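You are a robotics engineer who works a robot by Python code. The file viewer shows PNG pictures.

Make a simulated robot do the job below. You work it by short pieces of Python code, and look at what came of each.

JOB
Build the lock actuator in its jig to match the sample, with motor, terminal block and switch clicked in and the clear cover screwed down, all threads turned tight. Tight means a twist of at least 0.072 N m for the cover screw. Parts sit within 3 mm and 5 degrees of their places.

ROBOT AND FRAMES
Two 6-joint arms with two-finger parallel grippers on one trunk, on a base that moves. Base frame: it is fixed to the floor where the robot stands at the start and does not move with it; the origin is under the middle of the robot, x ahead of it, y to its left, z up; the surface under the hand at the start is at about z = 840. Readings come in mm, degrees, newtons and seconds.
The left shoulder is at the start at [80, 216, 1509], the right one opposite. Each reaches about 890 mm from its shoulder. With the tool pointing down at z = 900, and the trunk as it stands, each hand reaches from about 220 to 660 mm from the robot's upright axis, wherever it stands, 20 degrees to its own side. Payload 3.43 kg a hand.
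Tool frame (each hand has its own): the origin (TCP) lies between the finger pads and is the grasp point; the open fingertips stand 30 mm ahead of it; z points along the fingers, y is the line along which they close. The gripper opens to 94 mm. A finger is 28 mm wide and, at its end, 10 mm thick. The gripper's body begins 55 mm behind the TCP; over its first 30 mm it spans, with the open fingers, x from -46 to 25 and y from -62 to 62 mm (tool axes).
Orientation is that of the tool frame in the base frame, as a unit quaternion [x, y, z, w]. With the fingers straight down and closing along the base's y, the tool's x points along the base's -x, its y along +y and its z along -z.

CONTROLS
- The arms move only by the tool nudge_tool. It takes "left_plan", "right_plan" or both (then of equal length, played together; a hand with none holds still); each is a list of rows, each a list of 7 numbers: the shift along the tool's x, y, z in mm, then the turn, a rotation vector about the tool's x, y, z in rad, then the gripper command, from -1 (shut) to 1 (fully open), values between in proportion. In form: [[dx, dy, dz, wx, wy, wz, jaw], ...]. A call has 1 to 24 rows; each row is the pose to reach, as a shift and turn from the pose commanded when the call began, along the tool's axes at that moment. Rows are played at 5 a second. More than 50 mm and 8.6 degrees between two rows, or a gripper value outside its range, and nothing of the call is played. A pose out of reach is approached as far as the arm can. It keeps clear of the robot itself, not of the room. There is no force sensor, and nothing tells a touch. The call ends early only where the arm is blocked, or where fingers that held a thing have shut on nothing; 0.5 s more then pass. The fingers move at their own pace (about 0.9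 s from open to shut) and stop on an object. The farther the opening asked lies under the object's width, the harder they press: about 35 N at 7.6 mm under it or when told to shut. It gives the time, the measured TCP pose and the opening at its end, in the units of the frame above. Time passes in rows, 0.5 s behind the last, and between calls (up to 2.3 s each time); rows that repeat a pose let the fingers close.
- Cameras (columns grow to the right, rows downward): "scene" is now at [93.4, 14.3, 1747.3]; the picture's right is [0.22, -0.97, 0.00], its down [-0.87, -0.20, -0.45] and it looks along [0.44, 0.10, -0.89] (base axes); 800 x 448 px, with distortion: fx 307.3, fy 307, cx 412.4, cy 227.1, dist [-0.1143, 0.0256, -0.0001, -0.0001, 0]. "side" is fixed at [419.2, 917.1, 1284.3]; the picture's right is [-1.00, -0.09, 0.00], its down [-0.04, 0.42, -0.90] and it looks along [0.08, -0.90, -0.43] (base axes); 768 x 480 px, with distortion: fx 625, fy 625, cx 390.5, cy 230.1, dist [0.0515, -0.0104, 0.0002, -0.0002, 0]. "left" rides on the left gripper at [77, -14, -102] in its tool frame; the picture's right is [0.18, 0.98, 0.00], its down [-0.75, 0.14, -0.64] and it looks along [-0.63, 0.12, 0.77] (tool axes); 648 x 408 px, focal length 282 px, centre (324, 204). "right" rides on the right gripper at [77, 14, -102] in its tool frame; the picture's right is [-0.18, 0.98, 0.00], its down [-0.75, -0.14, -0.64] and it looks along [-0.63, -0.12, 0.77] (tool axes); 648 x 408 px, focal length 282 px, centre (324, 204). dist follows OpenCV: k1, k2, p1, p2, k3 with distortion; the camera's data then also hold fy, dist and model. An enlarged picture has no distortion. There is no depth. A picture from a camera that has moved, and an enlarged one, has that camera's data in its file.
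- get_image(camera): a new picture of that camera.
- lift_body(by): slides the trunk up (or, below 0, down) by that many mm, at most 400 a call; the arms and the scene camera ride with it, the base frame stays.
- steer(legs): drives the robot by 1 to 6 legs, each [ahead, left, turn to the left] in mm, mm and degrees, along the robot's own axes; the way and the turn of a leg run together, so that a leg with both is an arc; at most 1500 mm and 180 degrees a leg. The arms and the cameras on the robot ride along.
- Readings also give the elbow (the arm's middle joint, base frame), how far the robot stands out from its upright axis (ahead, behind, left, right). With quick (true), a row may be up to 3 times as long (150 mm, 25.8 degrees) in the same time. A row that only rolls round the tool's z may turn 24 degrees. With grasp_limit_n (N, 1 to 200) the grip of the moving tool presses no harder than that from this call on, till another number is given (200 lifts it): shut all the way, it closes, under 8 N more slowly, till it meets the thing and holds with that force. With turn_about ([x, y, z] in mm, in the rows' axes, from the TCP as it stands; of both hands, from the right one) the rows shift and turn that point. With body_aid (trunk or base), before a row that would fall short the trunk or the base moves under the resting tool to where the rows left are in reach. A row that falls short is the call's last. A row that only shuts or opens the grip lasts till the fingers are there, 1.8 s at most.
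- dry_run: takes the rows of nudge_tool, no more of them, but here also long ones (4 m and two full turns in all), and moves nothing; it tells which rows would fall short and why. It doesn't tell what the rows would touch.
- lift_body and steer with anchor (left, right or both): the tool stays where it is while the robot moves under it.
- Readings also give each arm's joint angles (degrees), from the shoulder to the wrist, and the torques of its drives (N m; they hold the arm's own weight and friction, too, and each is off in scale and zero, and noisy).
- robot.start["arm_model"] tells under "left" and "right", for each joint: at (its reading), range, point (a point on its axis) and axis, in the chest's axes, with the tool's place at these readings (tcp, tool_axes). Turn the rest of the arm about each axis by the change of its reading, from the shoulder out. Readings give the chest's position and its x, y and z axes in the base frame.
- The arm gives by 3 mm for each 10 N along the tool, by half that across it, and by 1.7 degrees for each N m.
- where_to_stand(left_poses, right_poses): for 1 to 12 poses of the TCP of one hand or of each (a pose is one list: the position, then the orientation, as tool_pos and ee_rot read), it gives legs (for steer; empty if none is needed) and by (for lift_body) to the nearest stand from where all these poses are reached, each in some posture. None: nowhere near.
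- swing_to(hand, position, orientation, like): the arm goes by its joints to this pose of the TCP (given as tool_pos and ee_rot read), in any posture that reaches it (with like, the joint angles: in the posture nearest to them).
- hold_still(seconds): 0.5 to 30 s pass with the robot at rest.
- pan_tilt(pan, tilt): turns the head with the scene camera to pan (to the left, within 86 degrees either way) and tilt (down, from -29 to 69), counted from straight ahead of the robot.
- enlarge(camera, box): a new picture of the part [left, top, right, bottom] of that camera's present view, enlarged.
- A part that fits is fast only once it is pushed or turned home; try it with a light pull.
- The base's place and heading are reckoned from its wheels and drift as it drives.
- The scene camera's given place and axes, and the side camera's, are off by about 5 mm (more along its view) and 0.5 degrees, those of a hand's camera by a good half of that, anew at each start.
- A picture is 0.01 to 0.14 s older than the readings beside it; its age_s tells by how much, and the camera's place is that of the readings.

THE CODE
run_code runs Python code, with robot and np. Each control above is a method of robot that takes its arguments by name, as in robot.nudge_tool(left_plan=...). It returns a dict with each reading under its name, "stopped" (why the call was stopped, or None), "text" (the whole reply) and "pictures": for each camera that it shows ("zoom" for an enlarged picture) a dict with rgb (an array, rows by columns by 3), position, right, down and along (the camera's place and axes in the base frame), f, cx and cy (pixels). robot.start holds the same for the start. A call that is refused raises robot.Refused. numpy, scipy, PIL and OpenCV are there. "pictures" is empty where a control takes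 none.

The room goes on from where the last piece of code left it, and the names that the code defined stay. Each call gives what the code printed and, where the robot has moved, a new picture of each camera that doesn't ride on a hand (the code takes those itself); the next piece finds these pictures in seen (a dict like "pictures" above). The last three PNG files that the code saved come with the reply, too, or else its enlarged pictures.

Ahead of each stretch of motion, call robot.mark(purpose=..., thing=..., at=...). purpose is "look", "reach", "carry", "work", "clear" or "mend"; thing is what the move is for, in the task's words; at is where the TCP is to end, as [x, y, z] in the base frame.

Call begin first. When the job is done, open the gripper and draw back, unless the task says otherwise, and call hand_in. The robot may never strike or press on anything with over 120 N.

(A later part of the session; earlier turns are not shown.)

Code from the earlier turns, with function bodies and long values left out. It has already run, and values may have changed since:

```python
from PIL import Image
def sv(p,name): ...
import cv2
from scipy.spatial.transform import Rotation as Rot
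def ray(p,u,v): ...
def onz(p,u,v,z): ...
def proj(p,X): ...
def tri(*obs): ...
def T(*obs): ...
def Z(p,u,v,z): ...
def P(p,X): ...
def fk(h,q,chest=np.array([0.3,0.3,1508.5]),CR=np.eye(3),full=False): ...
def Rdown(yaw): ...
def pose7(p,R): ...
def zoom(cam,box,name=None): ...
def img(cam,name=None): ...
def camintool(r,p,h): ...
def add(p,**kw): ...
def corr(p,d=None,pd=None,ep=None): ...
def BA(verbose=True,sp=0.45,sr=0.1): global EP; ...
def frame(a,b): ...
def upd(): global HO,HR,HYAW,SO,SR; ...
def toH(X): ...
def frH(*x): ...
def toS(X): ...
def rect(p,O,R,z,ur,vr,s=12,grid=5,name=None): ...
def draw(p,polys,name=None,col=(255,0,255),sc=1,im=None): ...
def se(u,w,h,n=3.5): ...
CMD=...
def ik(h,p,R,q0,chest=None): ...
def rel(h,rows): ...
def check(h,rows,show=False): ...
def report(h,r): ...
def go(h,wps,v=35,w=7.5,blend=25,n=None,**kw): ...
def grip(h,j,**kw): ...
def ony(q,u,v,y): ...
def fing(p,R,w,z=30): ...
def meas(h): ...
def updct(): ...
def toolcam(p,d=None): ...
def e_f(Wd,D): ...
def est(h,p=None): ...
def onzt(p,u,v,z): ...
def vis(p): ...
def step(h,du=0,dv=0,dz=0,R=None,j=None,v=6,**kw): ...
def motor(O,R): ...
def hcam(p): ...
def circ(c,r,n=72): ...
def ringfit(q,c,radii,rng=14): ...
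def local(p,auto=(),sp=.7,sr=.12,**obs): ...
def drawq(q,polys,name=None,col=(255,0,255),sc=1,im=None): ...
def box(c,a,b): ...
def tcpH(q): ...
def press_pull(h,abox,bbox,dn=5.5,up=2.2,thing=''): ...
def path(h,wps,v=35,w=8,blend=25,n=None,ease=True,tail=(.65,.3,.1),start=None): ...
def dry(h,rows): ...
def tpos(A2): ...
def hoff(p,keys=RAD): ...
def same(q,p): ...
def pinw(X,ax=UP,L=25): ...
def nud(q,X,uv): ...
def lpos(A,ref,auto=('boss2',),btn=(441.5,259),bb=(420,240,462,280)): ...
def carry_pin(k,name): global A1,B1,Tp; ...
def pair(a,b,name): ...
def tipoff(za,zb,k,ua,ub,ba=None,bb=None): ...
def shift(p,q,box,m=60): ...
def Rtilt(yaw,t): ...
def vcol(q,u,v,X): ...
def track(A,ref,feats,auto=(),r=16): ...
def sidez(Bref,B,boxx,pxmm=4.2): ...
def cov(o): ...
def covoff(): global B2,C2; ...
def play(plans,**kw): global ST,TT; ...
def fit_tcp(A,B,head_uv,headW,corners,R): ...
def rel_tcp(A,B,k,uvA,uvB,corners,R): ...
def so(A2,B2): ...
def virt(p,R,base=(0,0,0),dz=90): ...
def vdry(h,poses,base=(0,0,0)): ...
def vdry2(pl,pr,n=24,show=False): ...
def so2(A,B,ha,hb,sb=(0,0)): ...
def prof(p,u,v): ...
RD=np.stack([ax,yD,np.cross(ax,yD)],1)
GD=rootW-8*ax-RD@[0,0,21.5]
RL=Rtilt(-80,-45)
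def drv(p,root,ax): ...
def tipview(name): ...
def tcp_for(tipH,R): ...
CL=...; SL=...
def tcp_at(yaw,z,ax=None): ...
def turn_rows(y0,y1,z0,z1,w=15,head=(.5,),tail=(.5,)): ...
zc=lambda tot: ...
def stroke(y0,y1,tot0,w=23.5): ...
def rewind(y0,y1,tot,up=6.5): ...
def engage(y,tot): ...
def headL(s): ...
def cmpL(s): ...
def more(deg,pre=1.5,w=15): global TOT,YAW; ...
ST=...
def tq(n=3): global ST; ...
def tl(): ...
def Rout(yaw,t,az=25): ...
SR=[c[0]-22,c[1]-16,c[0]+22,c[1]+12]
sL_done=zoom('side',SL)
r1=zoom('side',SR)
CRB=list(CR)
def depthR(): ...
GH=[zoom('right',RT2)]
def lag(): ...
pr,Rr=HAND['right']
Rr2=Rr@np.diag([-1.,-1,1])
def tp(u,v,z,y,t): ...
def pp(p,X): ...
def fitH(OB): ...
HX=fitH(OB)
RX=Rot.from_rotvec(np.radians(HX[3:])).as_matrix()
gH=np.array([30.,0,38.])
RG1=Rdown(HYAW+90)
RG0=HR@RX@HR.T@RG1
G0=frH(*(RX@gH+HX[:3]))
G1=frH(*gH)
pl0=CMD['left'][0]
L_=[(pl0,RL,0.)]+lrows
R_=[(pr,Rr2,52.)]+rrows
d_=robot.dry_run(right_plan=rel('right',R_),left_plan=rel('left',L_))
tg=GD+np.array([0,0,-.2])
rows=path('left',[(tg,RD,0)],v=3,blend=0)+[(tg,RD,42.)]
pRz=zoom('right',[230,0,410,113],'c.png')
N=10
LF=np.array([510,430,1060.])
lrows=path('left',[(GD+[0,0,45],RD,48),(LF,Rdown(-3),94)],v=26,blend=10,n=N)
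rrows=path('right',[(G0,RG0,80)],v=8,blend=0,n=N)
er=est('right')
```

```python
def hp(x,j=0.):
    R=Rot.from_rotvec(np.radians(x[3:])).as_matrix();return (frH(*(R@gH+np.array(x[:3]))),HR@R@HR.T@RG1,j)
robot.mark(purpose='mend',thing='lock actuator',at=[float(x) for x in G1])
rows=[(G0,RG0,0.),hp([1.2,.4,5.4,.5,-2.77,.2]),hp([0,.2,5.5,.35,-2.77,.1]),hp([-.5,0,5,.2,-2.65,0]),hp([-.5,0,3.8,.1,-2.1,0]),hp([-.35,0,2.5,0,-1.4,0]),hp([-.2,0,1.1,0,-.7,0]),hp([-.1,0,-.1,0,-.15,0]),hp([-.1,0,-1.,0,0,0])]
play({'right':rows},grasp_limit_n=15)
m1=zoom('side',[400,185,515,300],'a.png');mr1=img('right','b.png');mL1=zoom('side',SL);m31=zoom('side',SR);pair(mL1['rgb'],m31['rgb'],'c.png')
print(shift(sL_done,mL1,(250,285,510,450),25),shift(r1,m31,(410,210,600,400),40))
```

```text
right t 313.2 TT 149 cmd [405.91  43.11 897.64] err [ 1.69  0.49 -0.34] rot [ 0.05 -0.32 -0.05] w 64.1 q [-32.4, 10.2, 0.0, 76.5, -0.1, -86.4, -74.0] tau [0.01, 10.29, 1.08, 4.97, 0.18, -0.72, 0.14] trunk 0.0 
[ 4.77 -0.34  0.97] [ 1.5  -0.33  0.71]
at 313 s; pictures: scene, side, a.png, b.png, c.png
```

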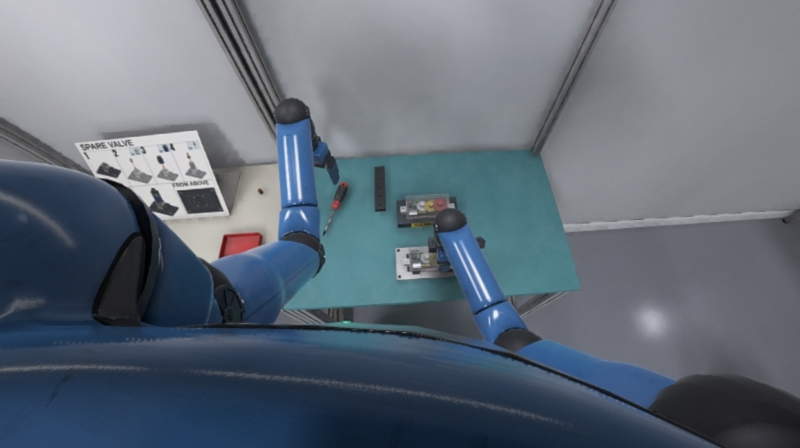

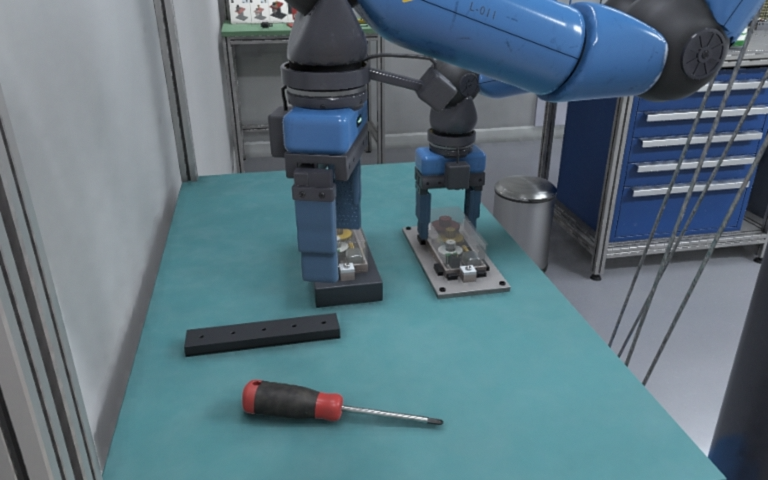

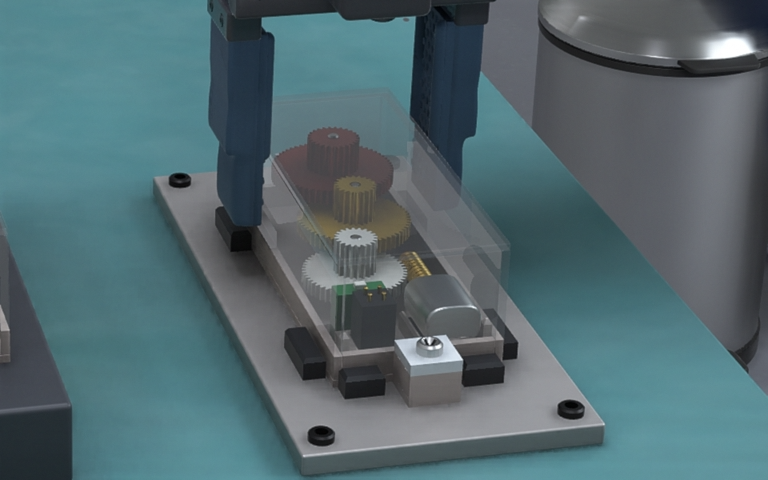

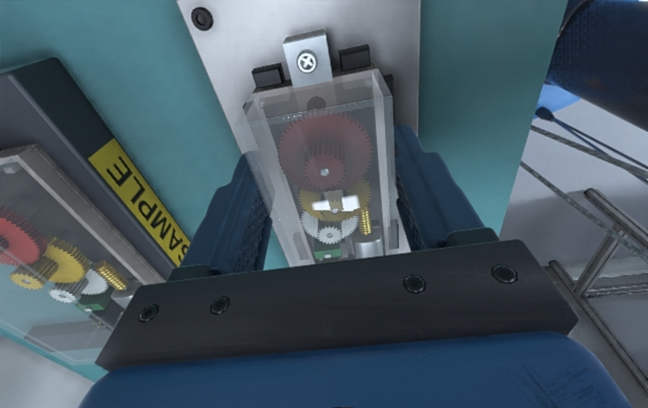

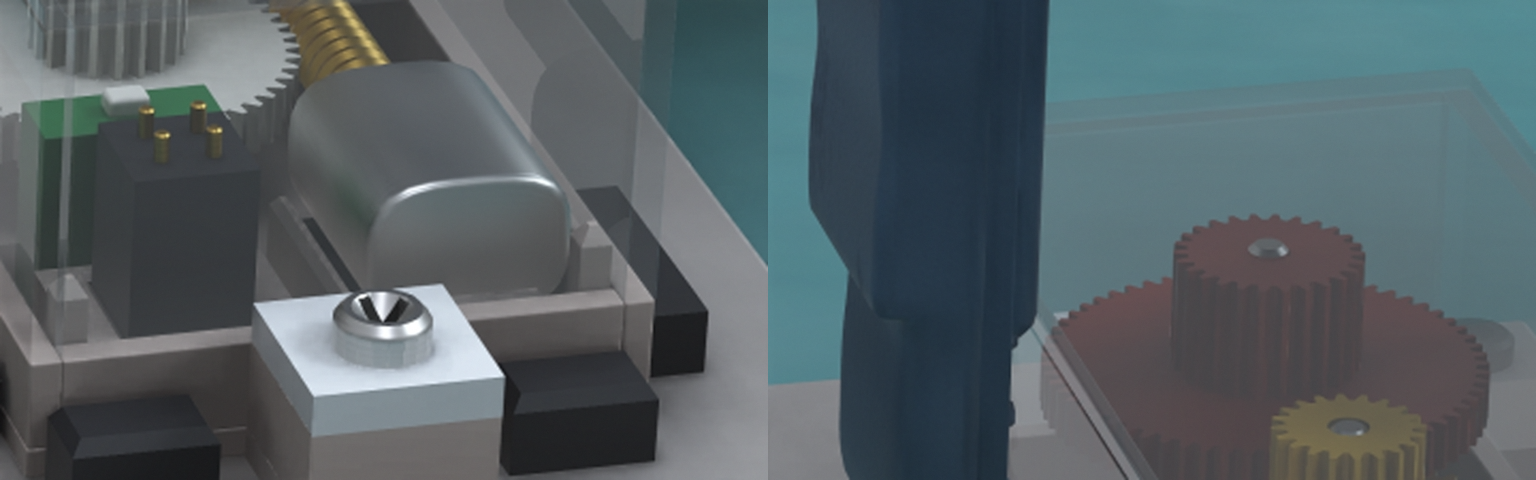

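```python
RF=np.array([430,-130,1030.]);p0_=CMD['right'][0]
rows=[(p0_,RG1,84.)]+path('right',[(p0_+[0,0,60],RG1,90),(RF,Rdown(80),94)],v=25,blend=15,start=(p0_,RG1,84.))
print(check('right',rows))
robot.mark(purpose='clear',thing='lock actuator',at=[float(x) for x in RF])
play({'right':rows})
f1=zoom('scene',[365,188,505,288],'a.png');f2=zoom('side',[400,195,515,300],'b.png');k3=zoom('scene',CRB);k4=zoom('scene',CL);z2_=zoom('side',SL);r9=zoom('side',SR)
Image.fromarray(np.vstack([np.hstack([k4['rgb'][:,:768],k3['rgb'][:,:768]]),np.hstack([z2_['rgb'],r9['rgb']])])).save('c.png')
print(shift(sL_done,z2_,(250,285,510,450),25),shift(r1,r9,(410,210,600,400),40),shift(sL_done,z2_,(20,85,240,180),25),shift(sL_done,z2_,(300,70,560,250),25))
```

```text
(np.float64(0.0), np.float64(3.2), array([  -7.4,    5.6,    0. ,  106.2,   -0. , -111.8,  -72.4]))
right t 316.9 TT 150 cmd [ 430. -130. 1030.] err [-0.7 -0.1 -1.3] rot [ 0.1   0.24 -0.3 ] w 93.3 q [-7.3, 5.2, 0.0, 106.6, 0.2, -111.9, -72.2] tau [-0.97, 10.11, 1.07, 6.16, 0.03, 0.02, 0.19] trunk 0.0 
[3.88 0.21 0.98] [0.88 0.54 0.94] [2.95 0.45 0.99] [2.97 0.16 0.99]
at 317 s; pictures: scene, side, a.png, b.png, c.png
```

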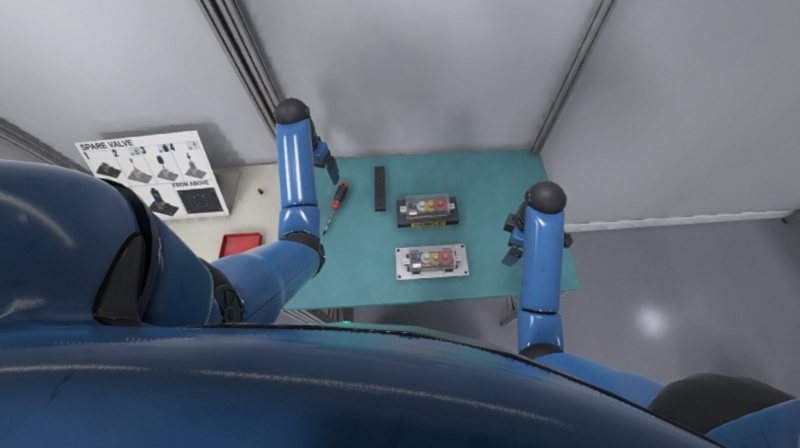

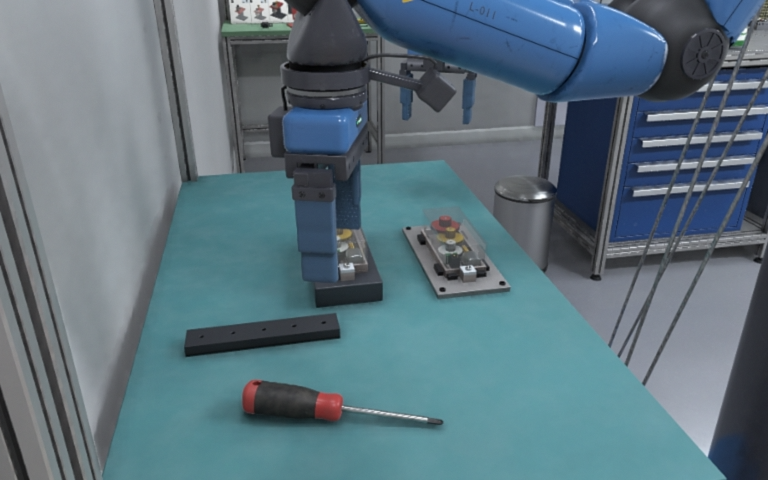

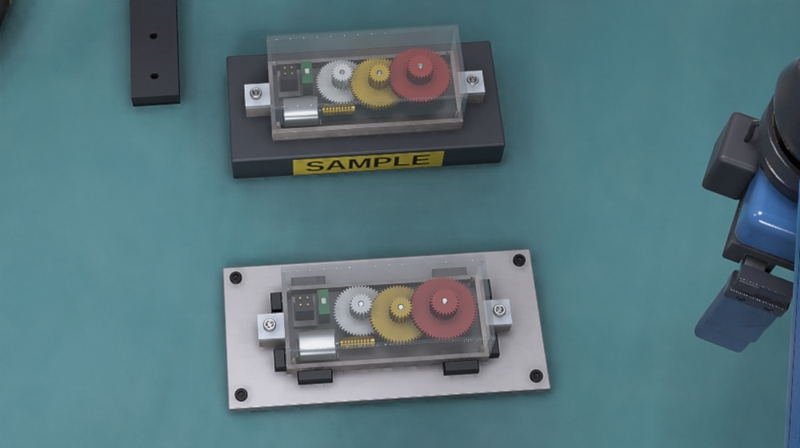

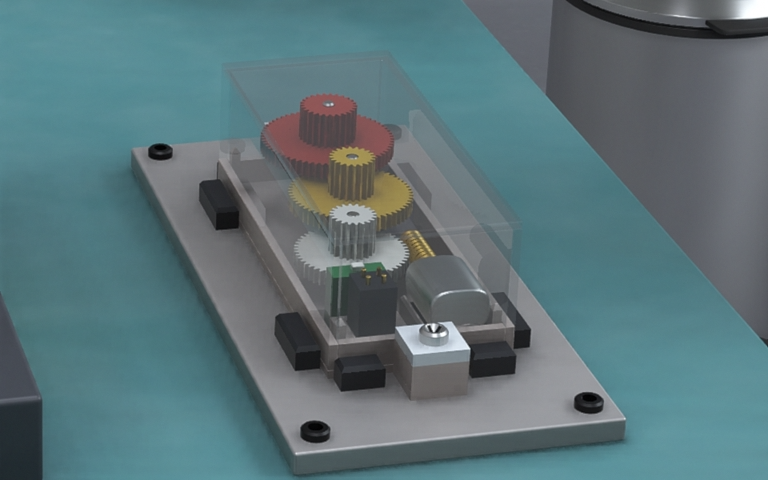

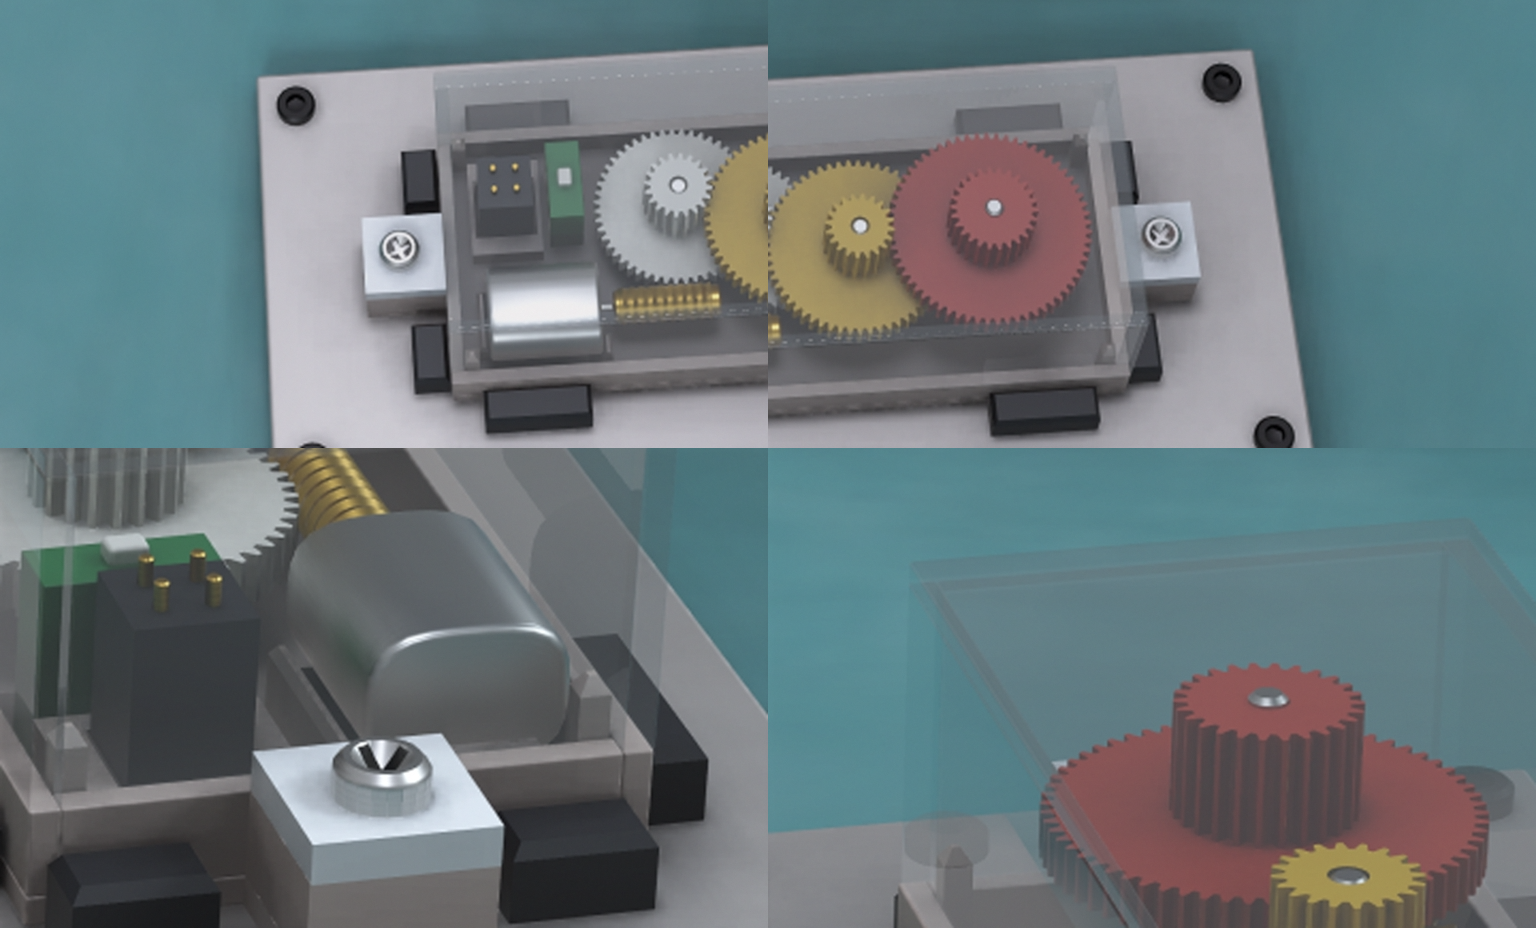

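```python
def ang(p,a,b,z):
    A=np.array(Z(p,*a,z));B=np.array(Z(p,*b,z));d=B-A;return round(np.degrees(np.arctan2(d[1],d[0]))%90,1)
zt=frH(0,0,15.5)[2]
print('right now',ang(pRz,(273,124),(299,161),zt),ang(pRz,(301,128),(271,157),zt),'expected',(-42+190)%90)
def top(p,c,half=7,n=420):
    g=np.linspace(-half,half,n);X,Y=np.meshgrid(g,g);W=np.stack([c[0]+X.ravel(),c[1]-Y.ravel(),np.full(n*n,c[2])],1)
    uv=np.array(P(p,W)).reshape(n,n,2).astype(np.float32);return cv2.remap(p['rgb'],uv[...,0],uv[...,1],cv2.INTER_CUBIC)
def ov(im,a):
    im=np.ascontiguousarray(im);n=im.shape[0]
    for k in range(4):
        t=np.radians(a+90*k);d=np.array([np.cos(t),-np.sin(t)])
        cv2.line(im,tuple((n/2+d*100).astype(int).tolist()),tuple((n/2+d*190).astype(int).tolist()),(255,0,0),1)
    return im
z8=frH(0,0,7.85)[2]
ims=[ov(top(pRz,np.array(Z(pRz,286,142.5,zt))),58),ov(top(k3,np.array(Z(k3,394,235,z8))),58),ov(top(k4,np.array(Z(k4,398,247,z8))),33.7)]
Image.fromarray(np.hstack(ims)).save('a.png')
s00=robot.start['pictures']['side']['rgb'];pair(s00,img('side')['rgb'],'b.png')
```

```text
right now 44.0 45.6 expected 58
at 317 s; pictures: a.png, b.png
```

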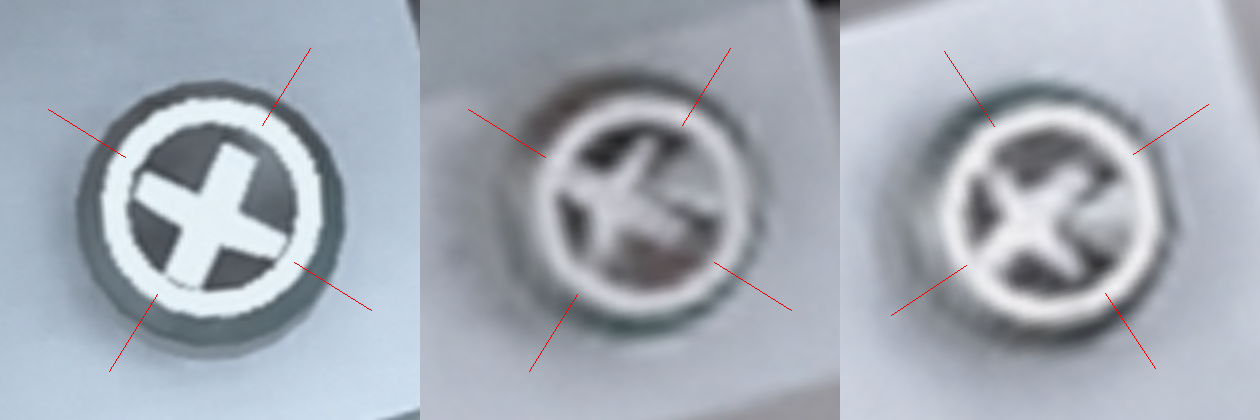

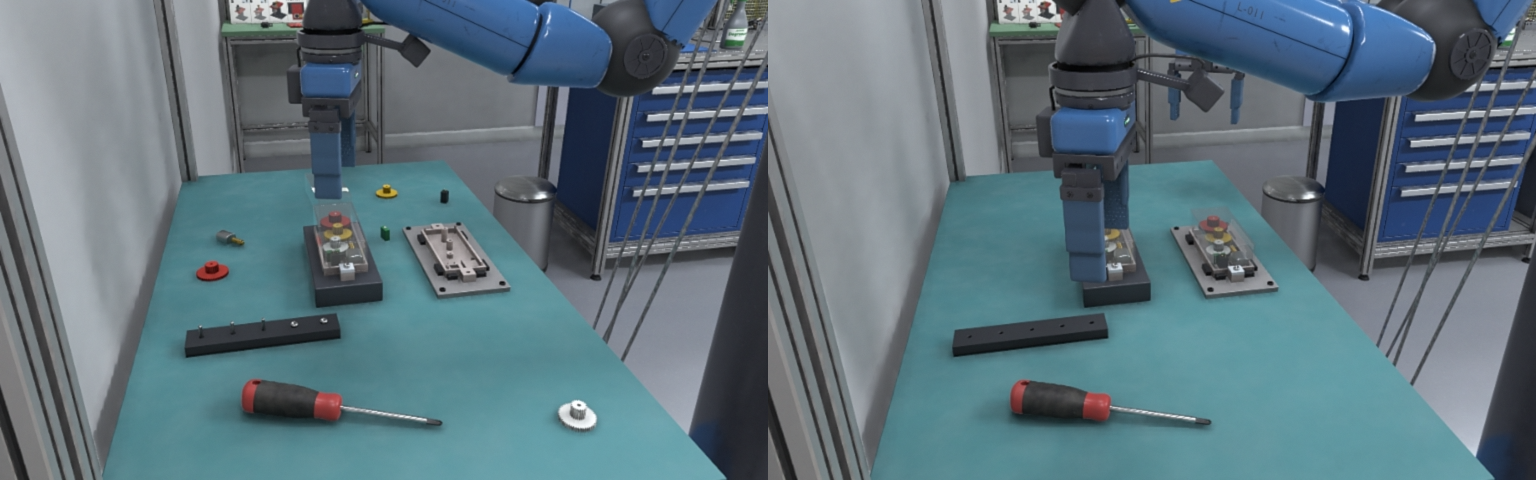

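```python
p=GH[0];c=np.array(Z(p,300+143/2.4,115+165/2.4,z8))
Image.fromarray(np.hstack([ov(top(p,c),58),ims[0]])).save('a.png')
print(ST['left_width'],ST['right_width'],ST['left_tool_pos'],ST['right_tool_pos'])
```

```text
93.5 93.3 [509.8, 430.6, 1059.6] [429.3, -130.1, 1028.7]
at 317 s; pictures: a.png
```

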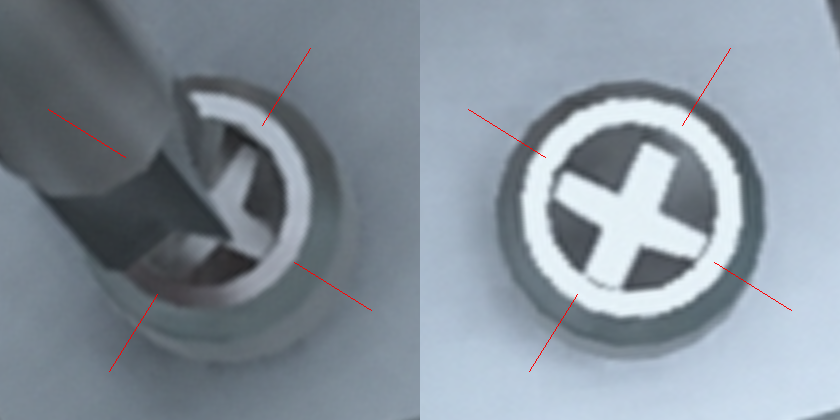

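Request:
hand_in()

```text
Handed in.
```

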